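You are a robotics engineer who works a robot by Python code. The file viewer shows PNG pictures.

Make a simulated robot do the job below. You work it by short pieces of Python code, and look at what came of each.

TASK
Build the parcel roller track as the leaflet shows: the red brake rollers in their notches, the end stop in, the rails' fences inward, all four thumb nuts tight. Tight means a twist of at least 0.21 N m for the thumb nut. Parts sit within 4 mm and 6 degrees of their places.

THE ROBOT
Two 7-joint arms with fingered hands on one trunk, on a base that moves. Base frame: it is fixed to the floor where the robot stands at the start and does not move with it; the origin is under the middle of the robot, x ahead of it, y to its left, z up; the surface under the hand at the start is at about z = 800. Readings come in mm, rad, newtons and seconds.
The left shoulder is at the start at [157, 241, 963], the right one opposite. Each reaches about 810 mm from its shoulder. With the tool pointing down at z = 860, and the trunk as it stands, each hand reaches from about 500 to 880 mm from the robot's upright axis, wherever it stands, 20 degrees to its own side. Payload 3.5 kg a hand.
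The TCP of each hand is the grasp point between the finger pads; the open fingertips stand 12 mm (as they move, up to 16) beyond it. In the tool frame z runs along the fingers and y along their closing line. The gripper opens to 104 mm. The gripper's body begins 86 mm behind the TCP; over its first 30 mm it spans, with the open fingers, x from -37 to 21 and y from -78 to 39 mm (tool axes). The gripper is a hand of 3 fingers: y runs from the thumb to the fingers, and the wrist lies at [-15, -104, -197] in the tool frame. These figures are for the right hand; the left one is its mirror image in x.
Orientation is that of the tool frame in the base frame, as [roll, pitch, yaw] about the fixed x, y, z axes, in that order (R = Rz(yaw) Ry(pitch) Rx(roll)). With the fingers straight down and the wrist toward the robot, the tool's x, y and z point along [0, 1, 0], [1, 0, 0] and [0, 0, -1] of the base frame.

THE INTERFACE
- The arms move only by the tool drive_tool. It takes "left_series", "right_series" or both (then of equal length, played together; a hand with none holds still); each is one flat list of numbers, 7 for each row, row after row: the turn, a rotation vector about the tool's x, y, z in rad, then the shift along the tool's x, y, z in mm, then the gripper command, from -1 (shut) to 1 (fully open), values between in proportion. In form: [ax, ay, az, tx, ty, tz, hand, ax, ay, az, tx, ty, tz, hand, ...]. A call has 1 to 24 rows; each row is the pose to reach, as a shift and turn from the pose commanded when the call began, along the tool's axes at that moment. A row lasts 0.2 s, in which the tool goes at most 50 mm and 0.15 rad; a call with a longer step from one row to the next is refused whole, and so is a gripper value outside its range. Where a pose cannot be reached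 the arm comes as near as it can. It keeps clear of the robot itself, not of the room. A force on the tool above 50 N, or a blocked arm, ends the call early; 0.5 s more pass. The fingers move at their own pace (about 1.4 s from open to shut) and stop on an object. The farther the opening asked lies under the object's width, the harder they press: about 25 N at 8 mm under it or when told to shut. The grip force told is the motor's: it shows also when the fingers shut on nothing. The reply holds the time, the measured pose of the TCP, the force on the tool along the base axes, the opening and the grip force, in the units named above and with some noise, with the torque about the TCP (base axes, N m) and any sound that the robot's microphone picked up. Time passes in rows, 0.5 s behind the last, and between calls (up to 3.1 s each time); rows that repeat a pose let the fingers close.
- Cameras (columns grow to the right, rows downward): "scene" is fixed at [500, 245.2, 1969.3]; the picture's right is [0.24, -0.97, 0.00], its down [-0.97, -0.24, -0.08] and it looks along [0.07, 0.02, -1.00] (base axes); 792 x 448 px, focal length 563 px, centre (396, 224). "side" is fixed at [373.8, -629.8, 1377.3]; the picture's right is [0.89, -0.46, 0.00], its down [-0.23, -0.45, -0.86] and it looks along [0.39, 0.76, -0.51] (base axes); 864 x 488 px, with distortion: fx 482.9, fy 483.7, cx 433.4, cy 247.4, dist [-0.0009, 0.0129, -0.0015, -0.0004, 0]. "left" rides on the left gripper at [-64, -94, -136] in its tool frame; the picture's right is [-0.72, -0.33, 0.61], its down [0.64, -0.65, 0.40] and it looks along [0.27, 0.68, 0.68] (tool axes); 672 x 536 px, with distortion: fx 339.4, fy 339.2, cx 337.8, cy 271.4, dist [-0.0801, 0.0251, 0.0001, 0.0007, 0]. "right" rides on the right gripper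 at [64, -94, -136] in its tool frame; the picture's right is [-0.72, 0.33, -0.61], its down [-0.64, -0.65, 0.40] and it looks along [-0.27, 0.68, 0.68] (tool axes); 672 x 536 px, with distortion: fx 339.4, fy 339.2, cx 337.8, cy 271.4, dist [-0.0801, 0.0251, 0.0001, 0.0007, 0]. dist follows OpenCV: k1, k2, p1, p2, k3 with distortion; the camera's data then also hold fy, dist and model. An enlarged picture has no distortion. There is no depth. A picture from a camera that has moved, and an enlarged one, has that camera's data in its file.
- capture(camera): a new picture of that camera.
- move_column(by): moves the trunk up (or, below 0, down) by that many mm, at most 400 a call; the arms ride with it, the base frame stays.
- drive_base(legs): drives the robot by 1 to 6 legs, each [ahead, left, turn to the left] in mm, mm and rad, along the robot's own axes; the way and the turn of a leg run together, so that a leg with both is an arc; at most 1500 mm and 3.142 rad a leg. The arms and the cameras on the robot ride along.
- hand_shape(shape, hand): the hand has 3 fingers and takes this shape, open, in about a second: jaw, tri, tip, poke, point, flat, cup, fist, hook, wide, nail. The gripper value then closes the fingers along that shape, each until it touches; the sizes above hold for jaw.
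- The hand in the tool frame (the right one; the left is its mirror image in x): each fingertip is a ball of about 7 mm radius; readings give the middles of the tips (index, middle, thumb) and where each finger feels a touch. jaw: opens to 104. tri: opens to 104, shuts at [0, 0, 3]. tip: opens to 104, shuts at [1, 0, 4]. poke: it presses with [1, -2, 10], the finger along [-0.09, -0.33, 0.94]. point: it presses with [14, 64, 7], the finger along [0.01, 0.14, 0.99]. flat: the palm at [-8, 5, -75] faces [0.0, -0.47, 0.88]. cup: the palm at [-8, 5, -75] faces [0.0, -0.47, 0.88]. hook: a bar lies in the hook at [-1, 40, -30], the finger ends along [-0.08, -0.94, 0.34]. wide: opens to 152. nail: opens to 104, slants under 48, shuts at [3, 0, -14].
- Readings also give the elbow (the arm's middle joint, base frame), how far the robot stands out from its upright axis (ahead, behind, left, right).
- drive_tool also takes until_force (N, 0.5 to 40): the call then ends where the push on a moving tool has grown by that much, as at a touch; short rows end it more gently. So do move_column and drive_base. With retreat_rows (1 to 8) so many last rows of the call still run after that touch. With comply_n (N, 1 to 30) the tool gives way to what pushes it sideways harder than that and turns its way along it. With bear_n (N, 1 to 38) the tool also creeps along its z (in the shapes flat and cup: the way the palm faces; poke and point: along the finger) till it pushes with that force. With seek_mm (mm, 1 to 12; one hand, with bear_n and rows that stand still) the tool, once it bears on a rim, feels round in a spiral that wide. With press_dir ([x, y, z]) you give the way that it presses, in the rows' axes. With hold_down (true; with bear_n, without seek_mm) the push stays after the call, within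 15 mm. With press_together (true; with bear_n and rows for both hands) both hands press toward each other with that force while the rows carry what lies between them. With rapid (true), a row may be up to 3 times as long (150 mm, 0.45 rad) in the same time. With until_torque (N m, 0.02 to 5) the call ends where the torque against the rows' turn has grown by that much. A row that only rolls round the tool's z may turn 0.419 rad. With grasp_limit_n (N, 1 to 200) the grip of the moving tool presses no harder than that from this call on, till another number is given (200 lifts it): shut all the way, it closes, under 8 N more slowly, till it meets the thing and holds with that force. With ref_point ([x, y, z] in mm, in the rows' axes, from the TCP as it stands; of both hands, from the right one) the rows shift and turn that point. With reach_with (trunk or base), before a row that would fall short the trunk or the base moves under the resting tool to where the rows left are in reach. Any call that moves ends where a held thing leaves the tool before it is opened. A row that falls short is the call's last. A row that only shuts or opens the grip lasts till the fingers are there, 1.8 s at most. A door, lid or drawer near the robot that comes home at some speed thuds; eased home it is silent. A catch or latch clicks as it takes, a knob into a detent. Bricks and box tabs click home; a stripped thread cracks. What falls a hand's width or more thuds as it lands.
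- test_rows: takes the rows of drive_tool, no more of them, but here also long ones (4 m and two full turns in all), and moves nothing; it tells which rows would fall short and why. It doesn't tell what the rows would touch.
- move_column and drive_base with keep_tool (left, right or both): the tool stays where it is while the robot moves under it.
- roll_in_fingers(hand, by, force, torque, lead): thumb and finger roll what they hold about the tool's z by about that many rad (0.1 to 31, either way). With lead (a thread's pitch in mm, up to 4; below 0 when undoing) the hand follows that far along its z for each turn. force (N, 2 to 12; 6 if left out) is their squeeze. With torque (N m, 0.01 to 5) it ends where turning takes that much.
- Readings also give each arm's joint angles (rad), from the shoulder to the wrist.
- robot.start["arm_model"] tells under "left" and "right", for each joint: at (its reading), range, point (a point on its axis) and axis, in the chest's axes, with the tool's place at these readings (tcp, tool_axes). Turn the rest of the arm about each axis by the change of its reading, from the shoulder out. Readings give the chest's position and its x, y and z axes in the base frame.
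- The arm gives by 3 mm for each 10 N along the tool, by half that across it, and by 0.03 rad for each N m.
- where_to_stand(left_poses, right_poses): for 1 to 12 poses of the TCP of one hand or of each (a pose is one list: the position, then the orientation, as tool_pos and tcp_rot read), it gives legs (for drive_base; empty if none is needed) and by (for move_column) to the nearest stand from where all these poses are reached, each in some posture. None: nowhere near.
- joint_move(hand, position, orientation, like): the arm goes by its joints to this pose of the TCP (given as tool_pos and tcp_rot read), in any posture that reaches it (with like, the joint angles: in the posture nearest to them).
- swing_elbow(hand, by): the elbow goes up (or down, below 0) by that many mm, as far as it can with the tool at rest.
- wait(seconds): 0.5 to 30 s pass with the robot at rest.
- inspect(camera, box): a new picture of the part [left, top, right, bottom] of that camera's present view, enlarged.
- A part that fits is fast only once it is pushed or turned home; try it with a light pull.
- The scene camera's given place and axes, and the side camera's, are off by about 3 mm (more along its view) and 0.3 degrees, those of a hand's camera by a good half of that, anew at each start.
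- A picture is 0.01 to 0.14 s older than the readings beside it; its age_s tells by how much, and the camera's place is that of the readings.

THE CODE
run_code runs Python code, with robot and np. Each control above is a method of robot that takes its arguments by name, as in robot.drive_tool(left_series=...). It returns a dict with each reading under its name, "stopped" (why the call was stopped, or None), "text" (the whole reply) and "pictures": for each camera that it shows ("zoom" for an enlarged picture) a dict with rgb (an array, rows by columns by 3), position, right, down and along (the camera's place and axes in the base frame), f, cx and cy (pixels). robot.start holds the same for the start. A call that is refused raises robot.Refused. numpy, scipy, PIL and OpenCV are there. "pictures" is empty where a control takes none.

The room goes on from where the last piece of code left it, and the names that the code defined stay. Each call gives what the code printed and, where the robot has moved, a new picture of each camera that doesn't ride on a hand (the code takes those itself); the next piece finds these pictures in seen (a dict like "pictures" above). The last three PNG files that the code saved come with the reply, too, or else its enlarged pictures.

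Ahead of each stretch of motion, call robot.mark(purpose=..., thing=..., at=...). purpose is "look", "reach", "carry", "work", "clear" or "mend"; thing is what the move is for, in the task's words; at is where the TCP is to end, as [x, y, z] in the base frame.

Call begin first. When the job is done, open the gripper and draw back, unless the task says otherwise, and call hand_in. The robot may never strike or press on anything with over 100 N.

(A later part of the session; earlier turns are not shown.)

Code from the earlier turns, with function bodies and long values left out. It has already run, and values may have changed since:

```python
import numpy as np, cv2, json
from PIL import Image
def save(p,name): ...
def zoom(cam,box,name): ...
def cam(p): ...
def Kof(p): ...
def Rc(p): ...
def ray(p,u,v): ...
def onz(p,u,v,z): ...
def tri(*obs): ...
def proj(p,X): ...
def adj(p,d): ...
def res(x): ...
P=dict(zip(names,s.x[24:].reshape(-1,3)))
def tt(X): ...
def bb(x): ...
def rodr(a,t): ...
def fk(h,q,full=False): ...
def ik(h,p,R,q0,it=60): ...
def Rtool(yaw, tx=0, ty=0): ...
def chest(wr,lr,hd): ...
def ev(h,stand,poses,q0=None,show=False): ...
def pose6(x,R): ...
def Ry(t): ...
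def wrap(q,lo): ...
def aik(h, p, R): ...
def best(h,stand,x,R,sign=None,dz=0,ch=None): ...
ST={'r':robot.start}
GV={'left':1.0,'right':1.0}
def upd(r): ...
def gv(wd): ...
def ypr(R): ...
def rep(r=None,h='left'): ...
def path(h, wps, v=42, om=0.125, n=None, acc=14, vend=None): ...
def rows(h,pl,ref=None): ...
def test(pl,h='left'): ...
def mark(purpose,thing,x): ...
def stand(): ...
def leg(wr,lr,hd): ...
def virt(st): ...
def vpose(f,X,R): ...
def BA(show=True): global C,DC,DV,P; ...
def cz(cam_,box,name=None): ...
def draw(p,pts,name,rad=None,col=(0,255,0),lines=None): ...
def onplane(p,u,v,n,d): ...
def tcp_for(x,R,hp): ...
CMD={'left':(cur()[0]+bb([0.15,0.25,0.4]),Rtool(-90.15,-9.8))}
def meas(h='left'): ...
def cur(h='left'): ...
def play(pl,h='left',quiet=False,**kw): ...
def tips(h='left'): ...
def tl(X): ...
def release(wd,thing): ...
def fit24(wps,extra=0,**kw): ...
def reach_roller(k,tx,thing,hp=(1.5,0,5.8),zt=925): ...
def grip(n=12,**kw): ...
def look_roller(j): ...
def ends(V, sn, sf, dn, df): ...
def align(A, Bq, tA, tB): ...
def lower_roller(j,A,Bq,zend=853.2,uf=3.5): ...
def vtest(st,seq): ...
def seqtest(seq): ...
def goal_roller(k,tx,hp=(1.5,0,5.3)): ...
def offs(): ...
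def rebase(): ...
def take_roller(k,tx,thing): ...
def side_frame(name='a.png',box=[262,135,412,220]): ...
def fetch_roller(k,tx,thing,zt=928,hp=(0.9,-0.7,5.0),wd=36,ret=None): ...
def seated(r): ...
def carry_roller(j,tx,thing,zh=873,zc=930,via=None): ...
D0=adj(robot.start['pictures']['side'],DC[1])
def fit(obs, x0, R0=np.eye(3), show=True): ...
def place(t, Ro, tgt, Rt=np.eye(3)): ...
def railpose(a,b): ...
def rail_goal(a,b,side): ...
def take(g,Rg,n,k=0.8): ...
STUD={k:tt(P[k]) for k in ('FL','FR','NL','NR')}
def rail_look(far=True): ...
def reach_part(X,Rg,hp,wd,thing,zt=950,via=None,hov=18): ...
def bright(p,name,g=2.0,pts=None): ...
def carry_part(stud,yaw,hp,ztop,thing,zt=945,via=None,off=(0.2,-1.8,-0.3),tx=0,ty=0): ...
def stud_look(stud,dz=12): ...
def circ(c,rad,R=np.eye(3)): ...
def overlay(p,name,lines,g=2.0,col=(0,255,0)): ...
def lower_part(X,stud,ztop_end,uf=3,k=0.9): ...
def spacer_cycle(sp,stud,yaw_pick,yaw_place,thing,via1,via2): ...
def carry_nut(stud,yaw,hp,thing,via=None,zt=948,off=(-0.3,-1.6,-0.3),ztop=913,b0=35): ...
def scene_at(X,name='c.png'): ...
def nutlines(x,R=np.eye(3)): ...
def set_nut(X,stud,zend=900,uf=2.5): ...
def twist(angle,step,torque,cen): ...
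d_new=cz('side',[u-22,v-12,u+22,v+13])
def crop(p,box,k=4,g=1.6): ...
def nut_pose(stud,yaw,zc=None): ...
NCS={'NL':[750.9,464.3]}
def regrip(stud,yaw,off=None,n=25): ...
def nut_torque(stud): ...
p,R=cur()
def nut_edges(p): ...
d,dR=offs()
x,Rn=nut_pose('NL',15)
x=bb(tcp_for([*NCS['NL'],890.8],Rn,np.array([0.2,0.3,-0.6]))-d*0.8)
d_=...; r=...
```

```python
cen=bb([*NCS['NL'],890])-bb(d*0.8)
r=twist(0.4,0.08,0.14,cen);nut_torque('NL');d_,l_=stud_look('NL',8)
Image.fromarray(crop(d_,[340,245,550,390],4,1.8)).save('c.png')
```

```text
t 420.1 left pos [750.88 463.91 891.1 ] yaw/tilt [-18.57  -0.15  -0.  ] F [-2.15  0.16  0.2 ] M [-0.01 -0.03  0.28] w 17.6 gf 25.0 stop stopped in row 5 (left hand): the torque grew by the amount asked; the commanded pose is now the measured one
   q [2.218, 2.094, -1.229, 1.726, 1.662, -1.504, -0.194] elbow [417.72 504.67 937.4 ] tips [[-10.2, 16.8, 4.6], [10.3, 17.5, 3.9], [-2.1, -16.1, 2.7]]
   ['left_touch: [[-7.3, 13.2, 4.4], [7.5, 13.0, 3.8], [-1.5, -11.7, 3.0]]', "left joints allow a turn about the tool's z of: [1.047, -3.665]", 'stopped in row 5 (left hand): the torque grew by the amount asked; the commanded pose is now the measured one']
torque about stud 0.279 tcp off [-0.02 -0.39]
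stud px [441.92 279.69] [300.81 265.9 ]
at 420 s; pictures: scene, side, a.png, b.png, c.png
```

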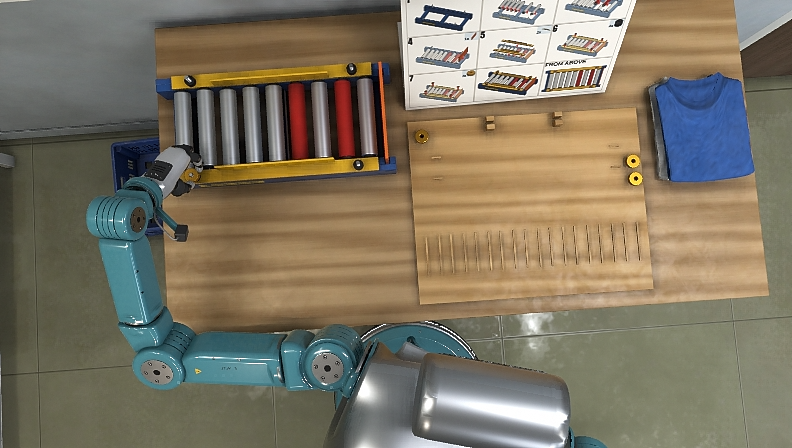

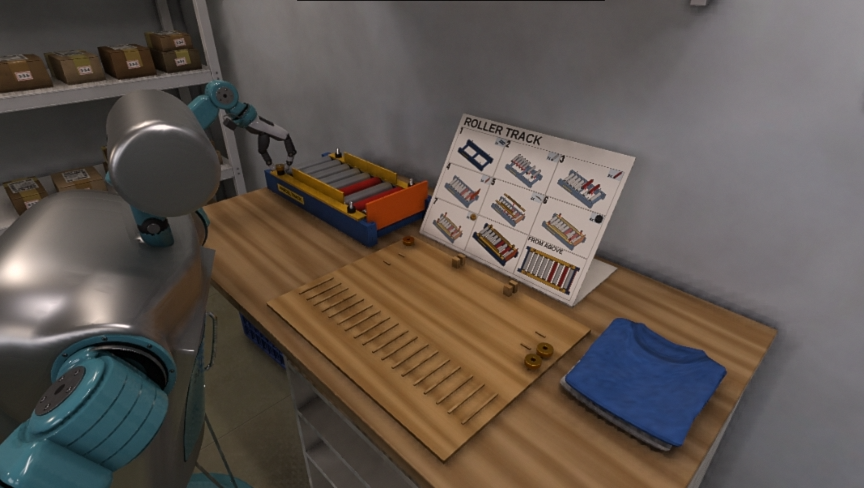

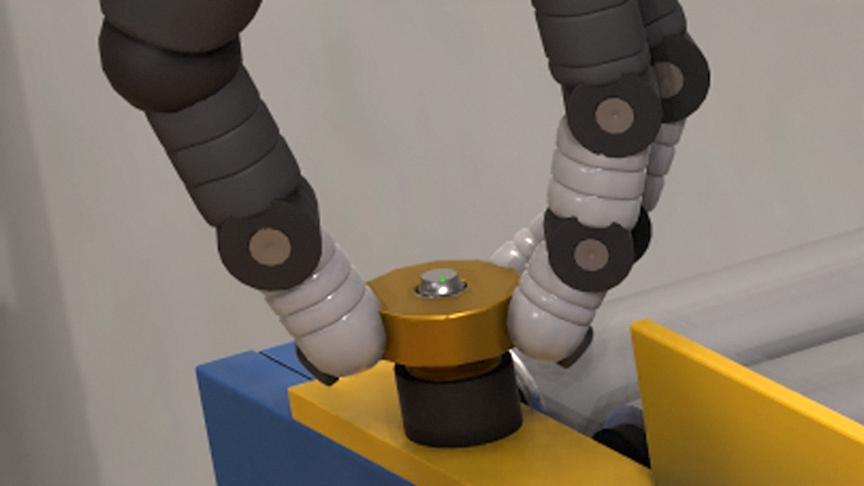

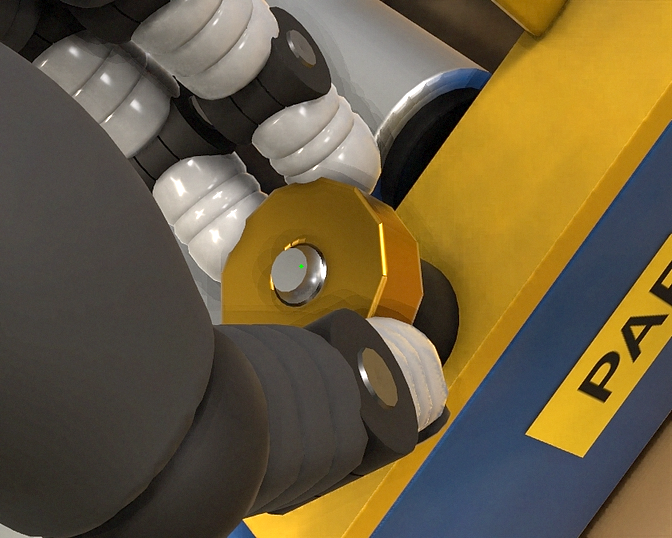

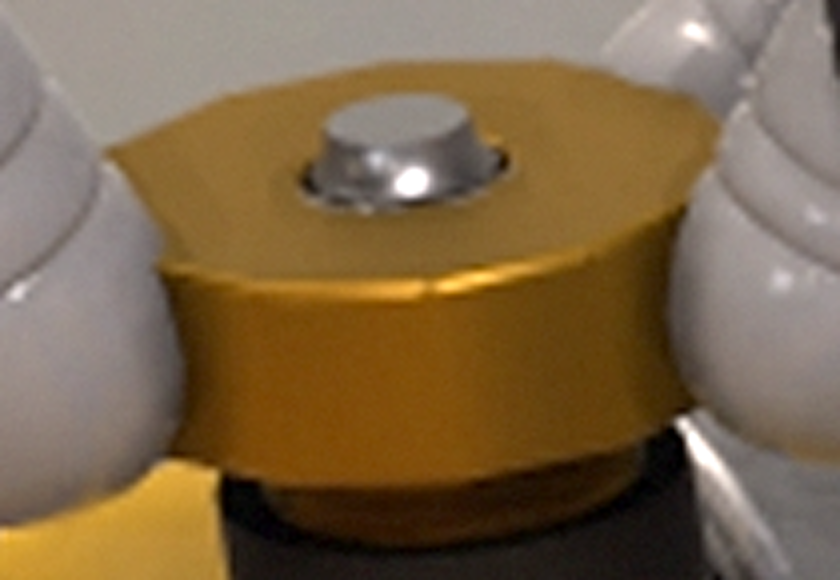

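```python
for i in range(2):
    r=upd(robot.wait(seconds=0.5));nut_torque('NL')
print(r['text'].split('\n')[0:8])
print(seqtest([([750,464,950],-18,0),([810,11,945],-8,0),([810,11,821],-8,0),([810,11,950],-8,0),([943,465,948],-5,0),([943,465,890],15,0),([943,465,890],-25,0)]))
```

```text
torque about stud 0.33 tcp off [-0.09 -0.27]
torque about stud 0.35 tcp off [-0.09 -0.27]
['time: 421.1', 'left_tool_pos: [573.3, 671.1, 891.1]', 'left_tcp_rot: [3.139, 0.0, 1.56]', 'left_ft_force: [-0.5, -0.5, 0.8]', 'left_mean force: [-1.22, -0.1, -0.05]', 'left_wrist_torque: [0.05, -0.04, 0.35]', 'left_grip_width: 17.4', 'left_finger_force: 24.9']
every row is in reach
at 421 s; pictures: scene, side
```

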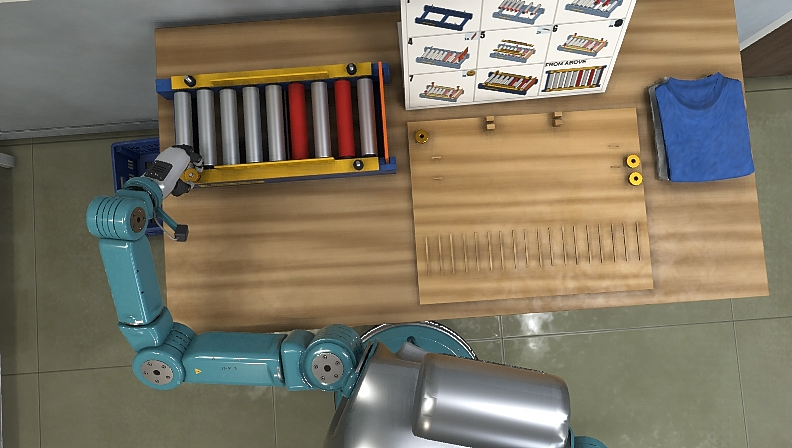

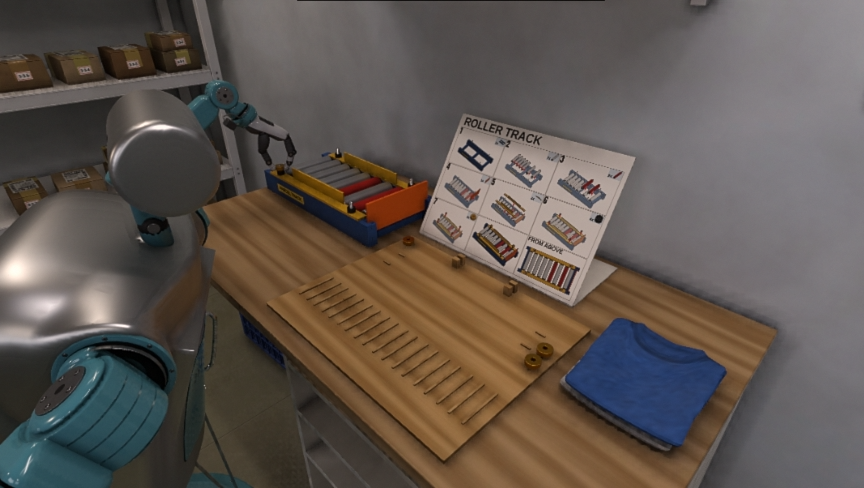

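```python
rebase();CMD['left']=(cur()[0]+bb([0,0.8,0.8]),cur()[1])
r=release(38,'thumb nut on the near left stud')
NH=np.array([0.0,0.5,0.2]);Rg=Rtool(-10)
c=tt(cur()[0]);g=tcp_for(tt(P['nut1']),Rg,NH)
pl=fit24([([c[0],c[1],948],None,None,35),(g+[0,0,130],Rg,gv(40),45),(g+[0,0,20],Rg)],vend=6);test(pl)
mark('reach','second thumb nut',g);r=play(pl)
q=cz('left',[290,265,450,425]);bright(q,'a.png',1.8,np.r_[tips(),[P['nut1']]]);bright(cz('side',[375,200,445,257]),'b.png',1.6,np.r_[tips(),[P['nut1']]])
X=P['NL']+[0,0,8];u,v=proj(D0,X)[0];dN=cz('side',[u-22,v-12,u+22,v+13]);Image.fromarray(crop(dN,[340,245,550,390],4,1.8)).save('c.png')
```

```text
20 every row is in reach
left fingertips at the last pose, as now bent (base frame): [[788.0, 248.0, 836.0], [786.0, 266.0, 836.0], [734.0, 251.0, 837.0]]
t 426.7 left pos [801.71   8.97 839.8 ] yaw/tilt [-11.    -0.15   0.17] F [ 0.19 -0.06 -0.3 ] M [ 0.01 -0.01  0.  ] w 39.4 gf 0.1 stop None
   q [1.92, 0.953, -1.246, 2.042, 1.033, -1.689, 1.279] elbow [680.67 312.41 961.2 ] tips [[-9.2, 27.3, 4.4], [9.5, 27.9, 4.1], [-0.7, -26.8, 3.0]]
   ["left joints allow a turn about the tool's z of: [3.491, -2.269]"]
   meas-cmd [-7.74 -2.18 -1.69] [ 0.14 -0.18 -1.  ]
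at 427 s; pictures: scene, side, a.png, b.png, c.png
```

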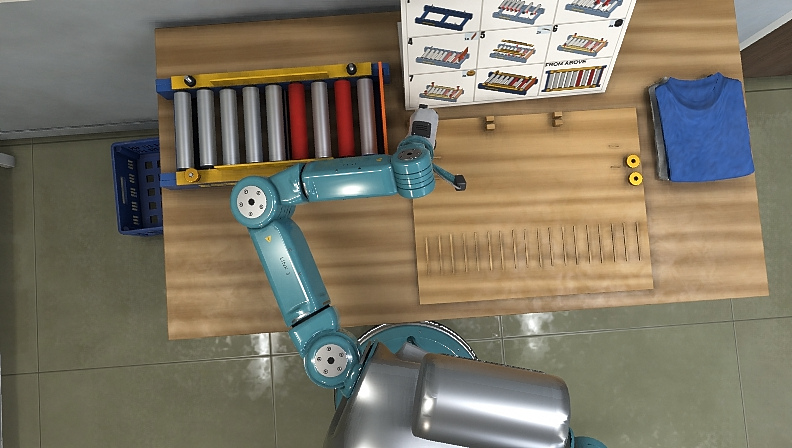

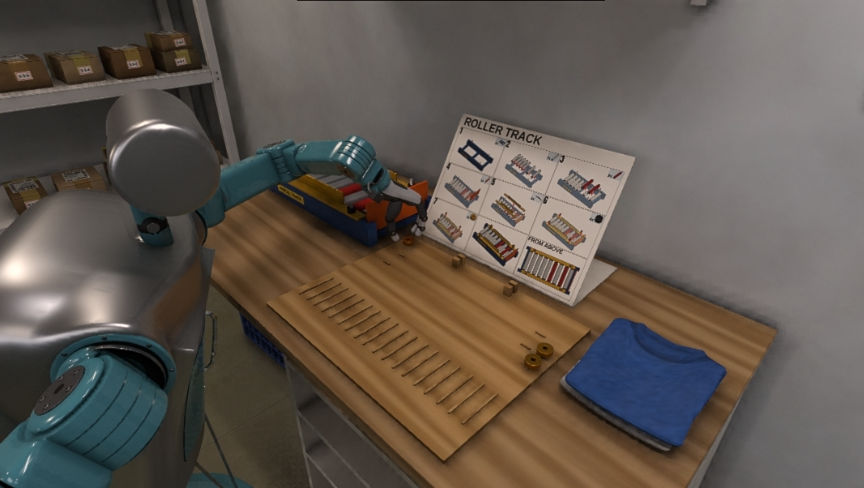

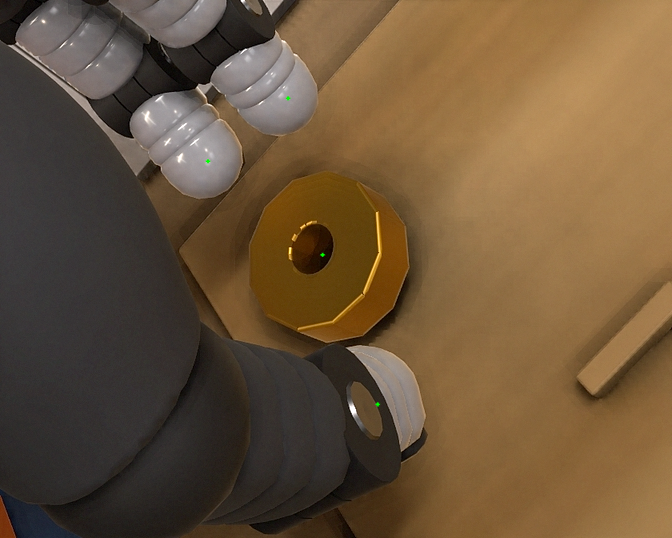

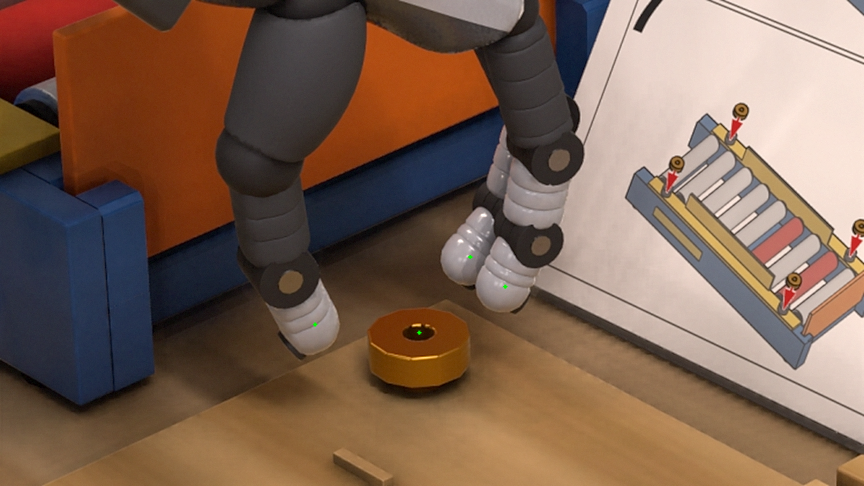

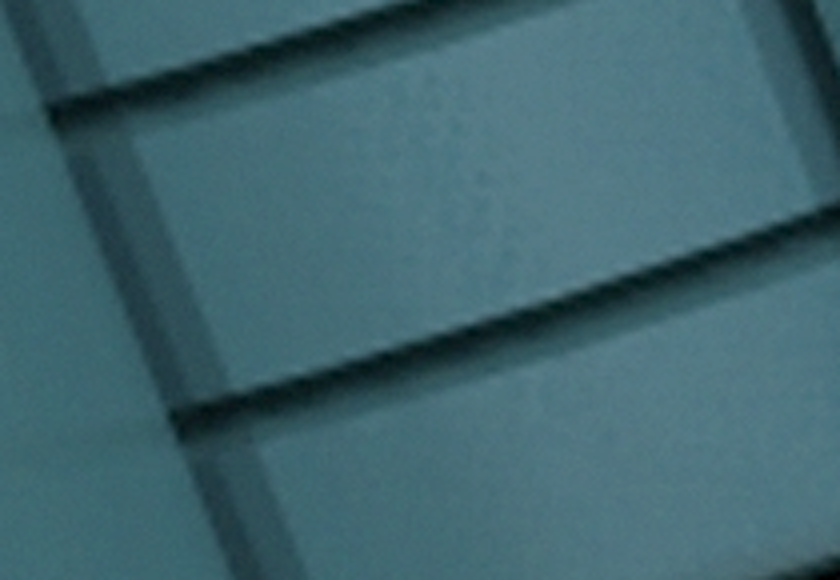

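```python
X,e=tri((q,312,248),(cz('side',[375,200,445,257]),419,332));print(tt(X),e)
rebase();g=tcp_for([*(0.5*tt(X)[:2]+0.5*tt(P['nut1'])[:2]),821.3],Rg,NH)
pl=path('left',[(g+[-1,0,11],Rg,None,3),(g,Rg)],v=8,acc=6,vend=2);pl+=[pl[-1],(pl[-1][0],pl[-1][1],-1.0)]
r=play(pl,grasp_limit_n=12)
if r['left_finger_force']<6: r=upd(robot.wait(seconds=0.6));rep(r)
q=cz('left',[290,265,430,405]);bright(q,'a.png',1.8);q2=cz('side',[387,224,431,249]);bright(q2,'b.png',1.6)
```

```text
[811.93  12.18 820.61] [0.82, 0.82]
t 429.2 left pos [810.85  12.23 820.8 ] yaw/tilt [-9.69  0.09 -0.4 ] F [-0.06  0.13  0.2 ] M [ 0.02 -0.02 -0.02] w 19.1 gf 7.8 stop None
   q [1.876, 0.965, -1.257, 2.028, 0.997, -1.648, 1.29] elbow [680.46 317.62 952.5 ] tips [[-9.0, 13.9, 4.8], [8.7, 15.4, 3.7], [-0.2, -21.0, 3.2]]
   ['left_mean force: [-0.13, 0.01, -0.01]', 'left_touch: [[-7.3, 10.4, 4.3], [6.1, 10.1, 4.1], [0.1, -14.7, 3.0]]', 'right_mean force: [0.04, -0.05, 0.11]', "left joints allow a turn about the tool's z of: [3.491, -2.269]"]
   meas-cmd [ 0.4   0.53 -0.7 ] [-0.38  0.16  0.31]
at 429 s; pictures: scene, side, a.png, b.png
```

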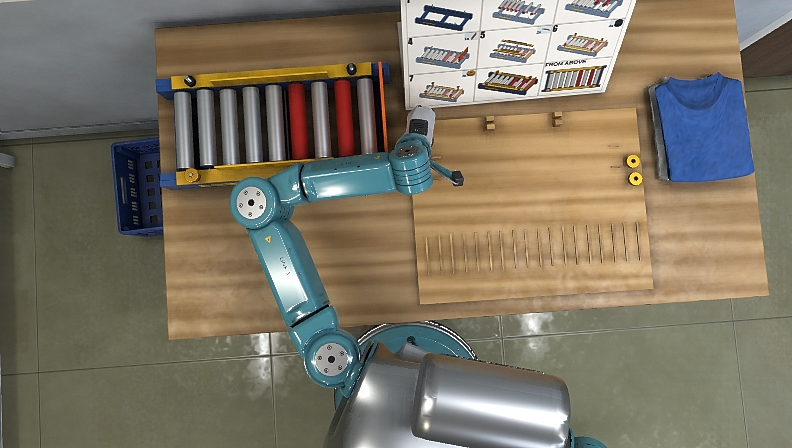

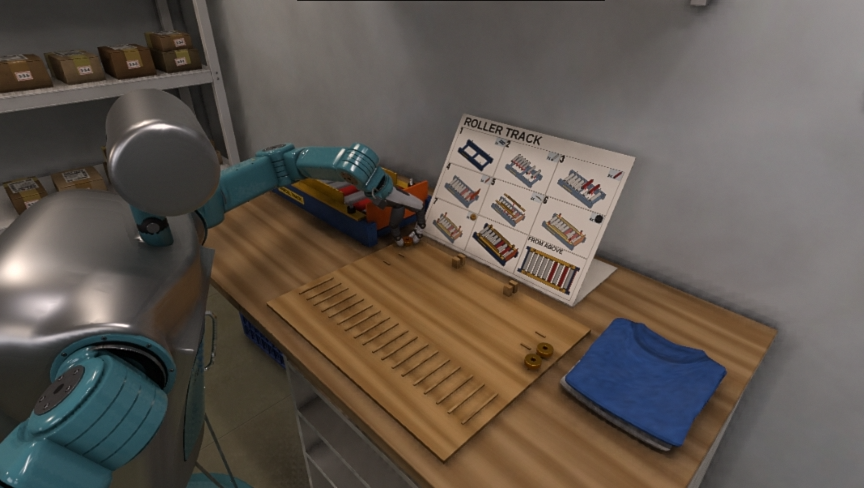

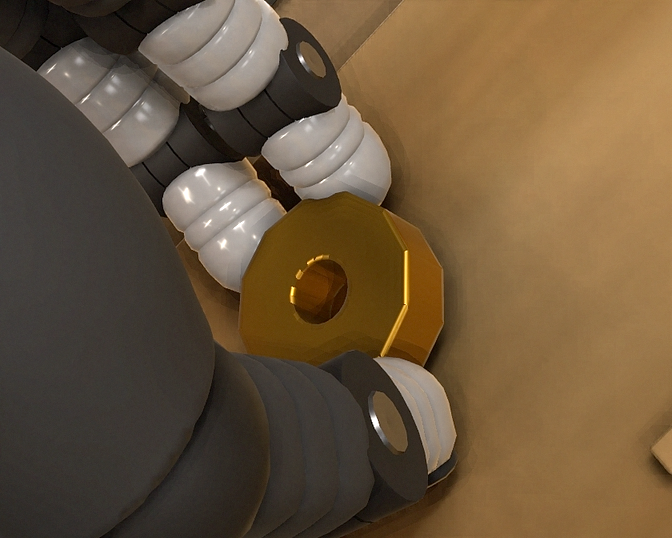

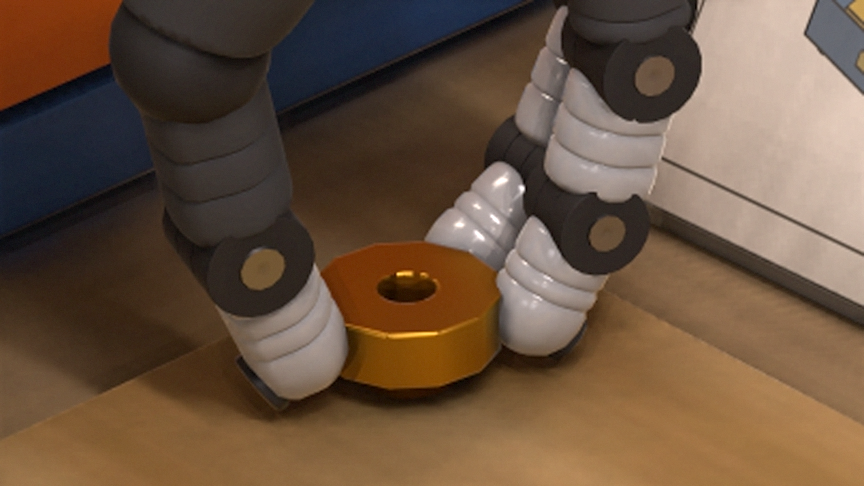

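```python
NHc=np.array([-0.3,-1.5,-0.3])
r=carry_nut('FL',-8,NHc,'thumb nut to the far left stud',off=(0,0,0.5))
if r: d_,l_=stud_look('FL');s_=scene_at(P['FL']+[0,0,18])
```

```text
t 433.9 left pos [944.06 467.71 911.1 ] yaw/tilt [-7.97  0.21 -0.06] F [ 0.51 -0.06 -0.9 ] M [-0.02 -0.03 -0.02] w 18.3 gf 12.2 stop None
   q [2.023, 1.391, -0.922, 0.838, 1.257, -1.468, -0.284] elbow [604.63 426.68 984.2 ] tips [[-9.2, 14.5, 4.4], [8.7, 15.4, 3.7], [-1.2, -19.8, 2.7]]
   ['left_touch: [[-6.3, 10.7, 4.0], [6.5, 11.4, 4.6], [-1.4, -13.9, 2.3]]', "left joints allow a turn about the tool's z of: [0.175, -1.745]"]
   meas-cmd [-0.67  2.8  -1.1 ] [-0.03  0.21  0.03]
stud px [444.85 302.88] [393.35 307.05]
at 434 s; pictures: scene, side, a.png, b.png, c.png
```

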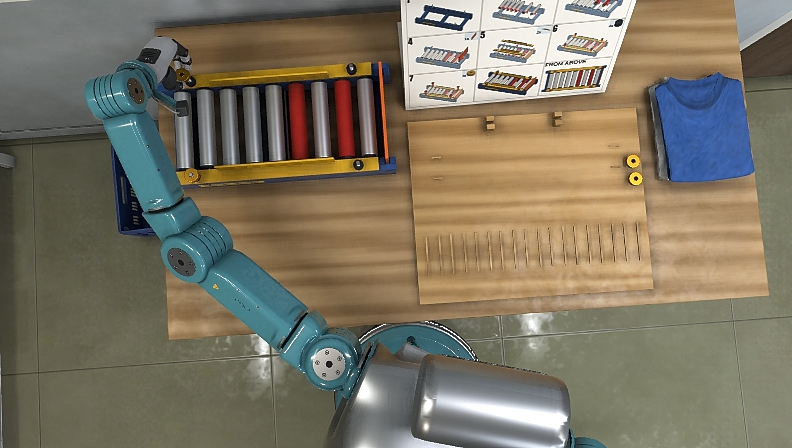

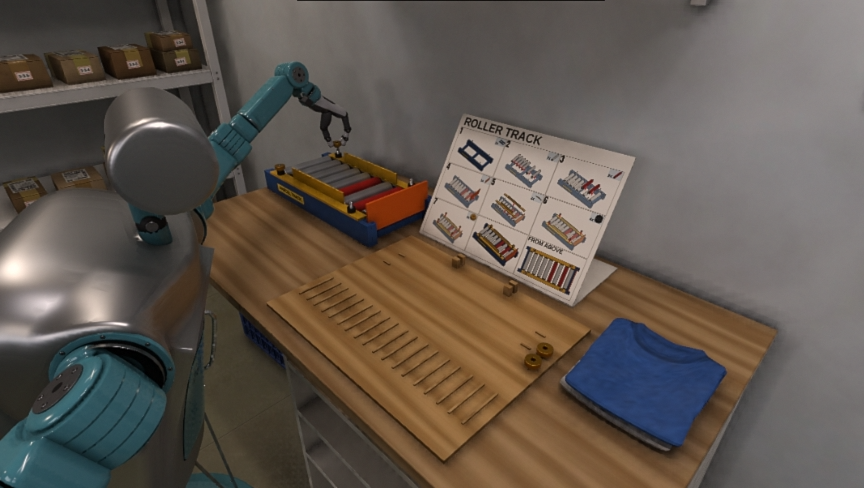

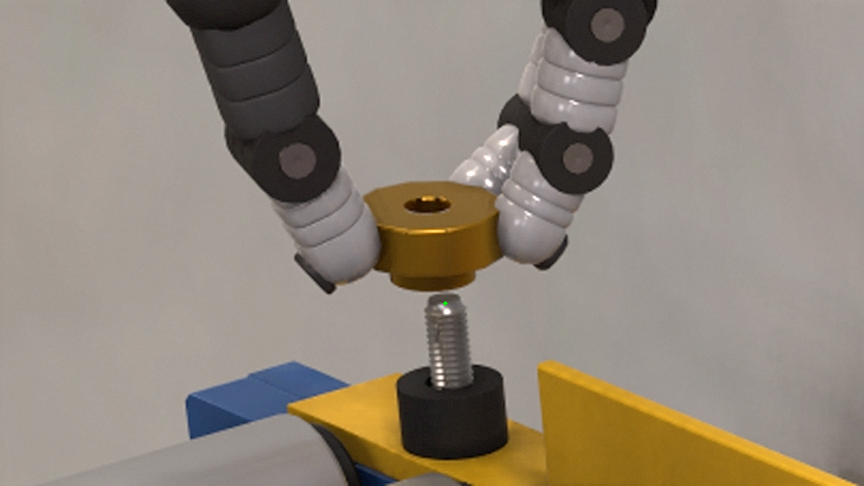

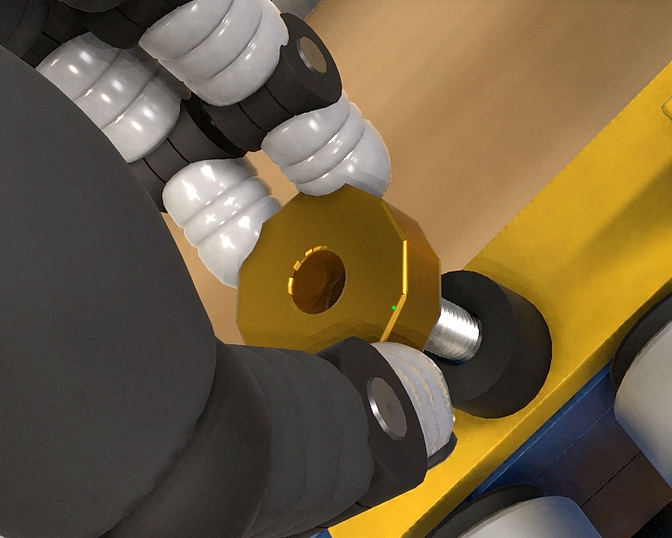

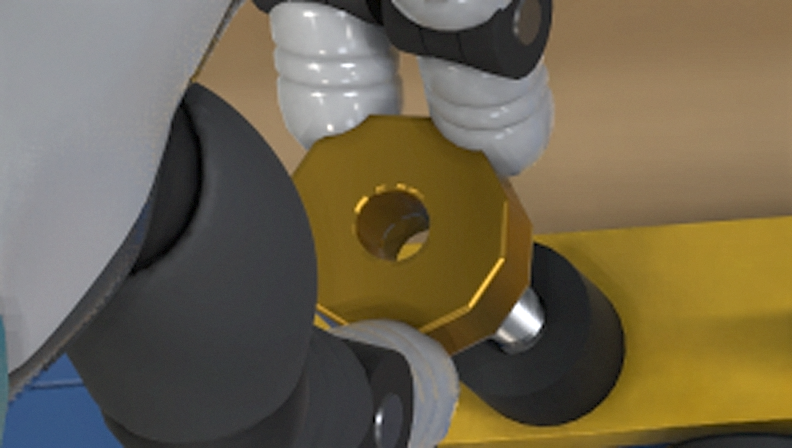

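```python
X,e=tri((d_,427+1,204),(l_,318,281),(s_,392,225),(s_,392,225));print(tt(X),tt(X)-STUD['FL'],e,tl(X))
def set_nut(X,stud,zend=894.5,uf=2.5):
    x=tt(X);c=tt(cur()[0]);m=np.r_[(STUD[stud][:2]-x[:2]),0];dz=x[2]-zend
    pl=path('left',[(c+m+[0,0,-1.5],None),(c+m+[0,0,-dz],None)],v=1.8,acc=1.0,vend=0.4)
    return play(pl,until_force=uf)
r=set_nut(X,'FL');d_,l_=stud_look('FL',8);s_=scene_at(P['FL']+[0,0,8])
```

```text
[942.01 465.63 911.49] [-1.19  0.8  19.18] [0.18, 0.23, 0.12, 0.12] [-2.35 -1.74 -0.38]
t 436.7 left pos [944.77 464.02 895.4 ] yaw/tilt [-7.97  0.21 -0.17] F [-0.46 -1.11  1.8 ] M [-0.02 -0.02 -0.02] w 17.6 gf 10.6 stop stopped in row 10 (left hand): the force on the tool changed by as much as was asked; the commanded pose now lies on the row's line, as far along as the tool got
   q [1.951, 1.421, -0.93, 0.876, 1.314, -1.417, -0.262] elbow [596.13 431.29 976.9 ] tips [[-8.7, 14.5, 5.2], [8.7, 15.4, 3.7], [0.8, -18.7, 2.8]]
   ['left_touch: [[-7.8, 9.9, 5.2], [5.9, 10.1, 3.4], [0.2, -15.7, 3.3]]', "left joints allow a turn about the tool's z of: [0.349, -1.745]", "stopped in row 10 (left hand): the force on the tool changed by as much as was asked; the commanded pose now lies on the row's line, as far along as the tool got"]
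stud px [444.85 286.88] [331.89 293.59]
at 437 s; pictures: scene, side, a.png, b.png, c.png
```

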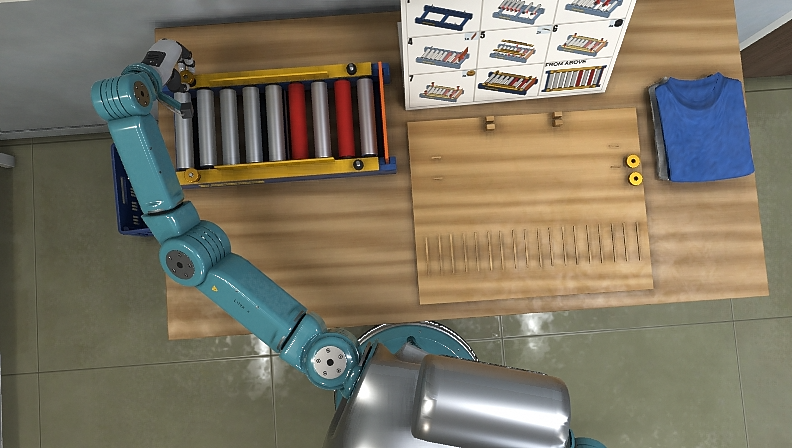

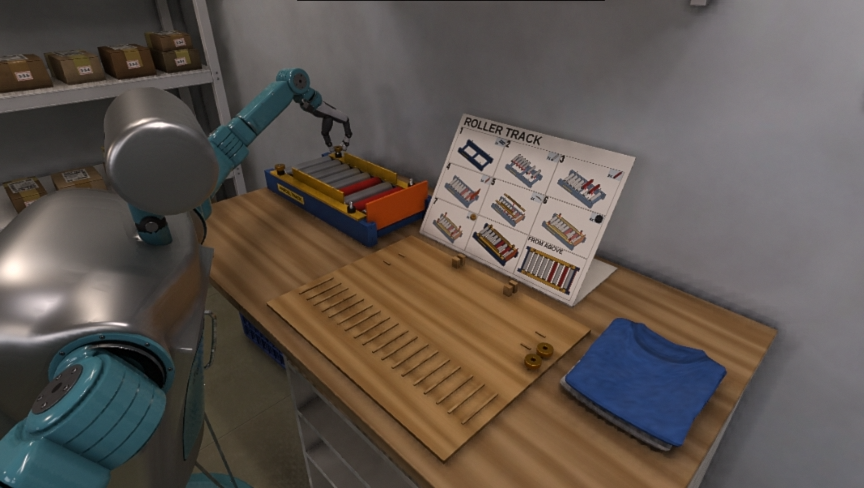

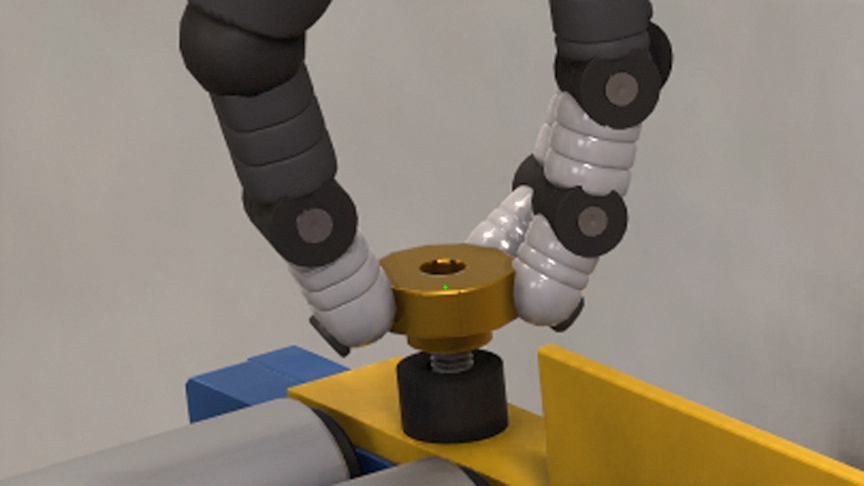

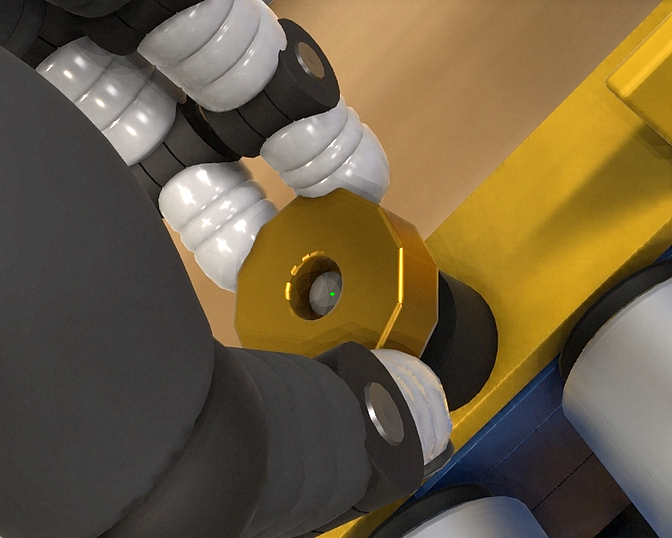

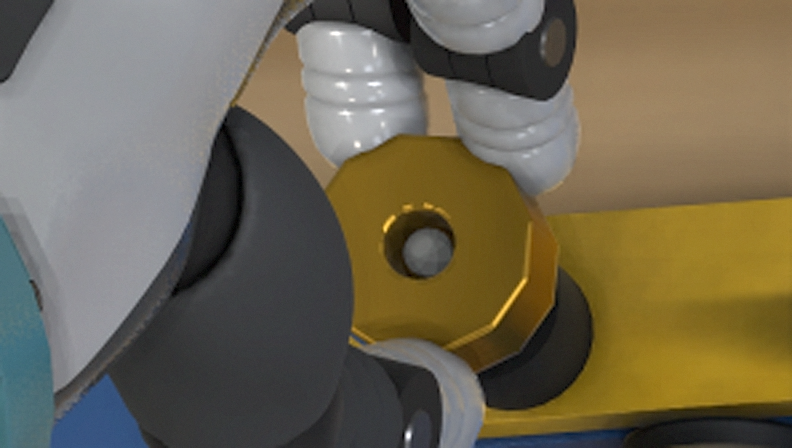

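```python
rebase();p,R=cur();NCS['FL']=[943.0,464.8]
mark('work','thumb nut on the far left stud',[943,464.8,892.3])
r=play([(p,R,gv(40)),(p+[0,0,6],R,gv(60)),(p+[0,0,15],R,gv(80)),(p+[0,0,18],R,1.0)],quiet=True)
r=upd(robot.hand_shape(shape='tip',hand='left'));GV['left']=1.0
def roll_pose(stud,yaw,z=892.4):
    R=Rtool(yaw);return tcp_for([*NCS[stud],z],R,np.array([-0.3,-0.5,0])),R
x,Rn=roll_pose('FL',0);d,dR=offs()
pl=path('left',[(x-d,Rn,gv(38))],v=7,acc=5,vend=2,om=0.06);r=play(pl)
def nut_top(stud):
    d_,l_=stud_look(stud,6);return d_,l_
d_,l_=stud_look('FL',8)
if np.linalg.norm(tt(meas()[0])-x)<2.6:
    r=upd(robot.roll_in_fingers(hand='left',by=17.5,lead=1.25,force=7));rep(r)
    d_,l_=stud_look('FL',8);s_=scene_at(P['FL']+[0,0,8])
```

```text
t 442.3 left pos [943.08 465.61 892.5 ] yaw/tilt [-0.06  0.26  0.06] F [-0.13  0.57  0.3 ] M [ 0.01 -0.04 -0.02] w 41.9 gf 0.1 stop None
   q [1.899, 1.464, -0.942, 0.991, 1.269, -1.388, -0.052] elbow [590.29 436.32 974.3 ] tips [[0.5, 26.9, 3.8], [8.9, -3.9, -47.4], [0.0, -29.8, 3.4]]
   ["left joints allow a turn about the tool's z of: [0.524, -1.571]"]
   meas-cmd [-0.38  1.97  0.1 ] [ 0.06  0.26 -0.06]
stud px [444.85 286.88] [313.46 278.32]
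t 496.4 left pos [943.59 465.24 890.4 ] yaw/tilt [-0.06  0.26  0.06] F [-0.1   0.35  0.6 ] M [ 0.01 -0.   -0.03] w 32.7 gf 0.1 stop None
   q [1.885, 1.471, -0.948, 0.997, 1.279, -1.374, -0.049] elbow [587.97 439.9  975.4 ] tips [[0.4, 22.6, 3.7], [7.5, -3.1, -51.2], [0.5, -25.8, 2.9]]
   ['left_mean force: [-0.05, -0.21, 0.04]', 'right_mean force: [-0.12, 0.15, 0.11]', 'fingers rolled: 17.488', 'strokes: 26']
stud px [444.85 286.88] [305.8  263.43]
at 496 s; pictures: scene, side, a.png, b.png, c.png
```

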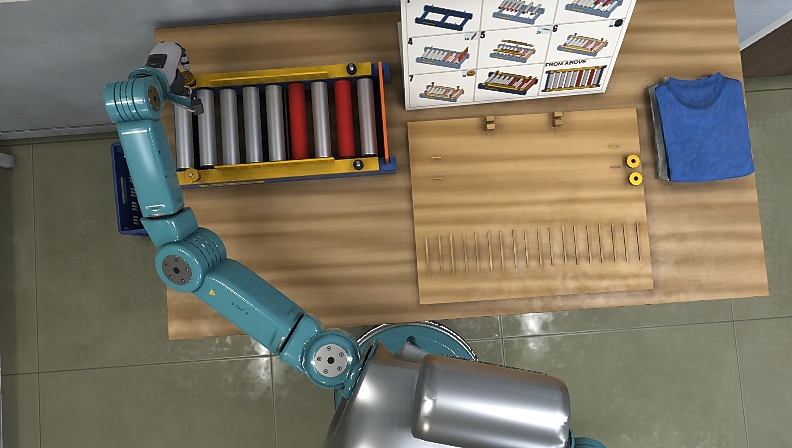

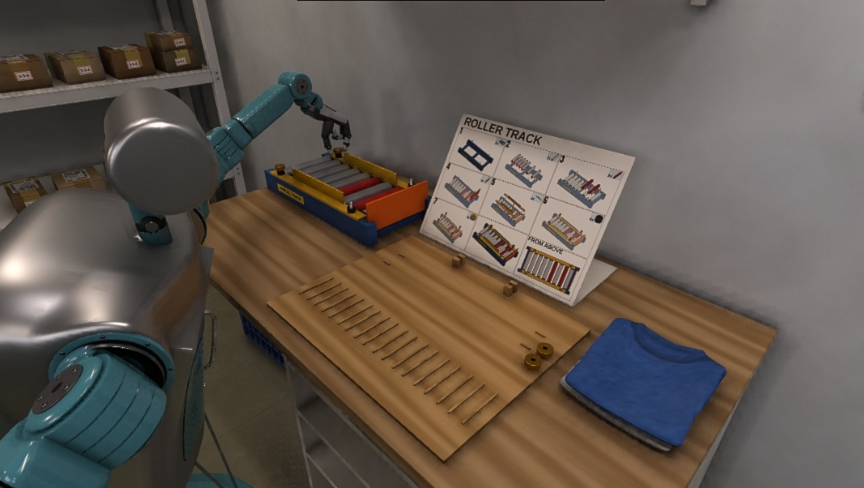

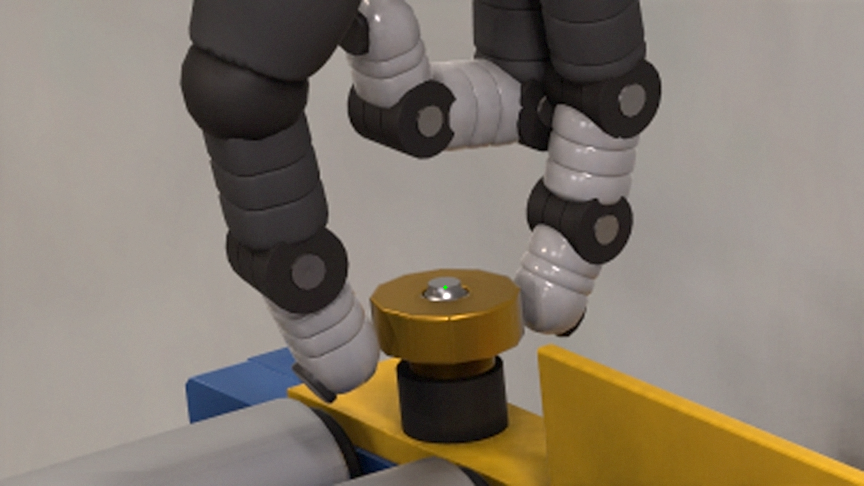

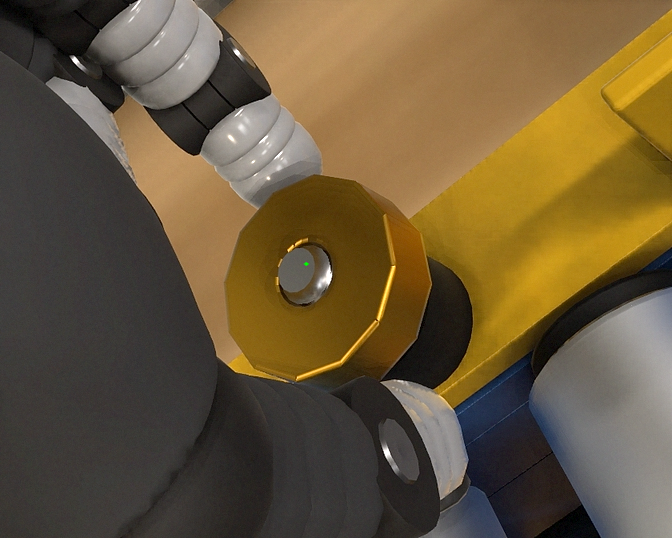

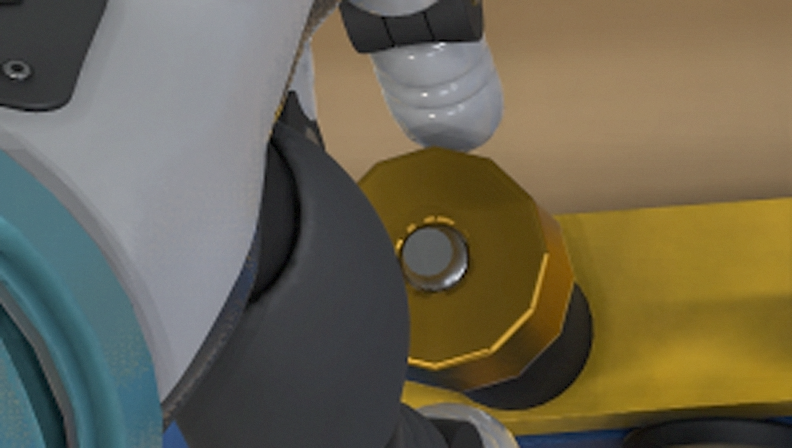

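```python
rep(ST['r'])
d_,l_=stud_look('FL',dz=0)
print(stand())
```

```text
t 496.4 left pos [943.59 465.24 890.4 ] yaw/tilt [-0.06  0.26  0.06] F [-0.1   0.35  0.6 ] M [ 0.01 -0.   -0.03] w 32.7 gf 0.1 stop None
   q [1.885, 1.471, -0.948, 0.997, 1.279, -1.374, -0.049] elbow [587.97 439.9  975.4 ] tips [[0.4, 22.6, 3.7], [7.5, -3.1, -51.2], [0.5, -25.8, 2.9]]
   ['left_mean force: [-0.05, -0.21, 0.04]', 'right_mean force: [-0.12, 0.15, 0.11]', 'fingers rolled: 17.488', 'strokes: 26']
stud px [444.85 239.48] [305.8  263.43]
(np.float64(142.35379074173733), np.float64(70.61082255191239), np.float64(-28.490420089652723))
at 496 s; pictures: a.png, b.png
```

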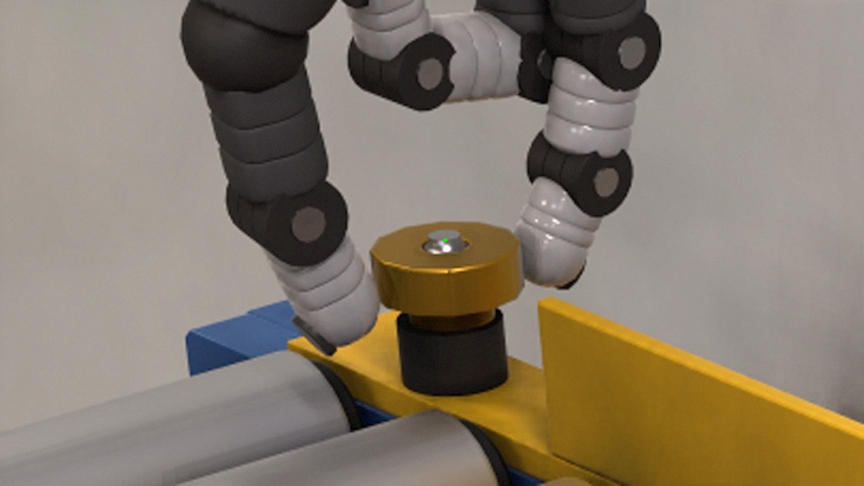

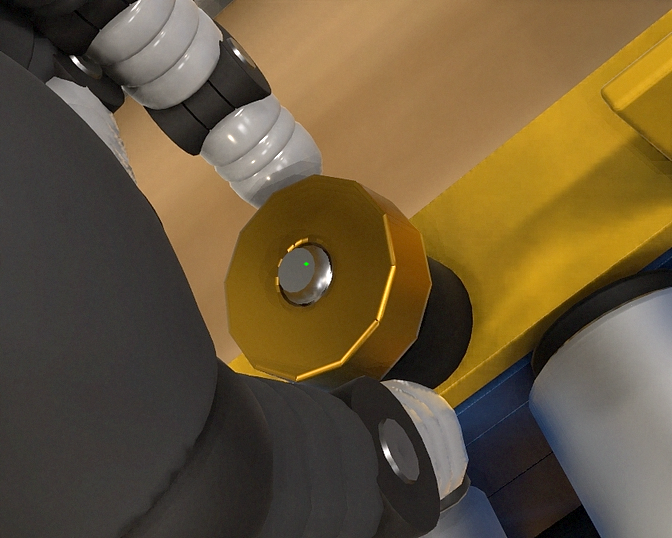

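```python
from PIL import Image
ims=[]
for s in ['FL','NL']:
    X=P[s]+[0,0,-8];u,v=proj(D0,X)[0];d=cz('side',[u-11,v-8,u+11,v+8]);bright(d,s+'.png',2.2,[P[s]]);print(s,proj(d,P[s])[0],proj(d,P[s]+[0,0,-1])[0],proj(d,P[s]+[0,0,-26.9])[0])
```

```text
FL [429.45 215.88] [429.96 221.  ] [443.13 352.33]
NL [426.62 209.29] [427.53 214.76] [450.99 355.  ]
at 496 s; pictures: FL.png, NL.png
```

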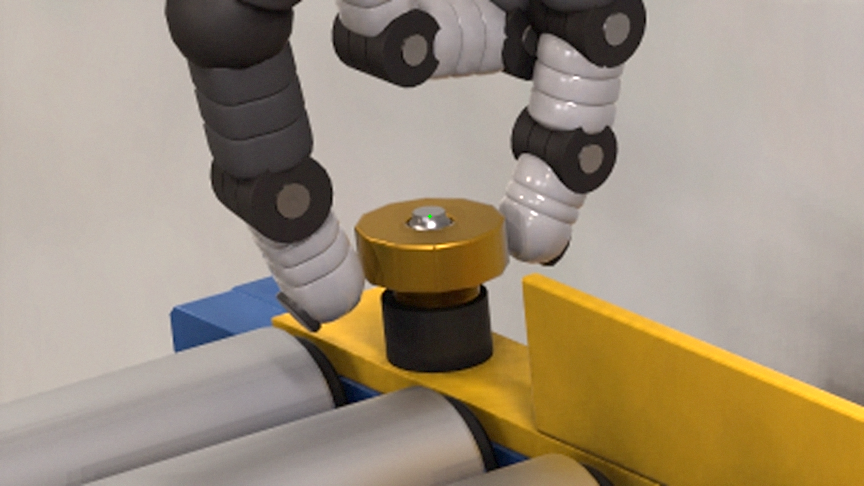

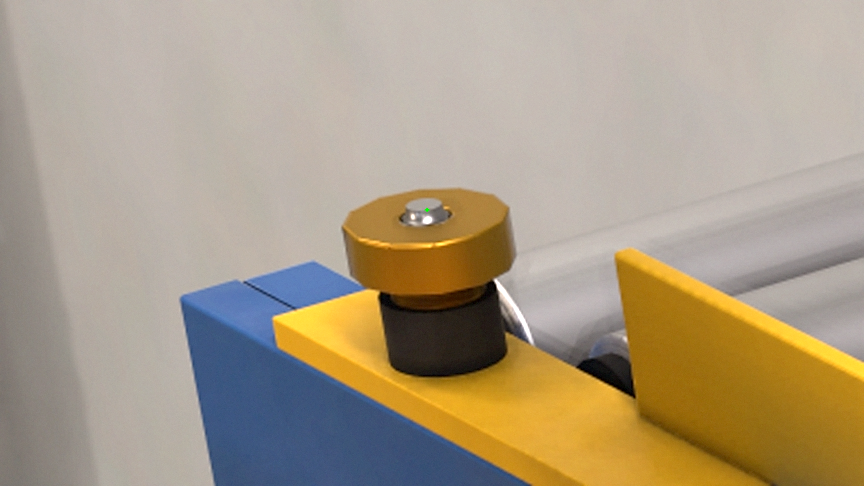

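```python
a=Image.open('FL.png').crop((345,180,515,380)).resize((850,1000),Image.BICUBIC);b=Image.open('NL.png').crop((343,175,523,385)).resize((900,1050),Image.BICUBIC)
a.save('a.png');b.save('b.png')
```

```text
at 496 s; pictures: a.png, b.png
```

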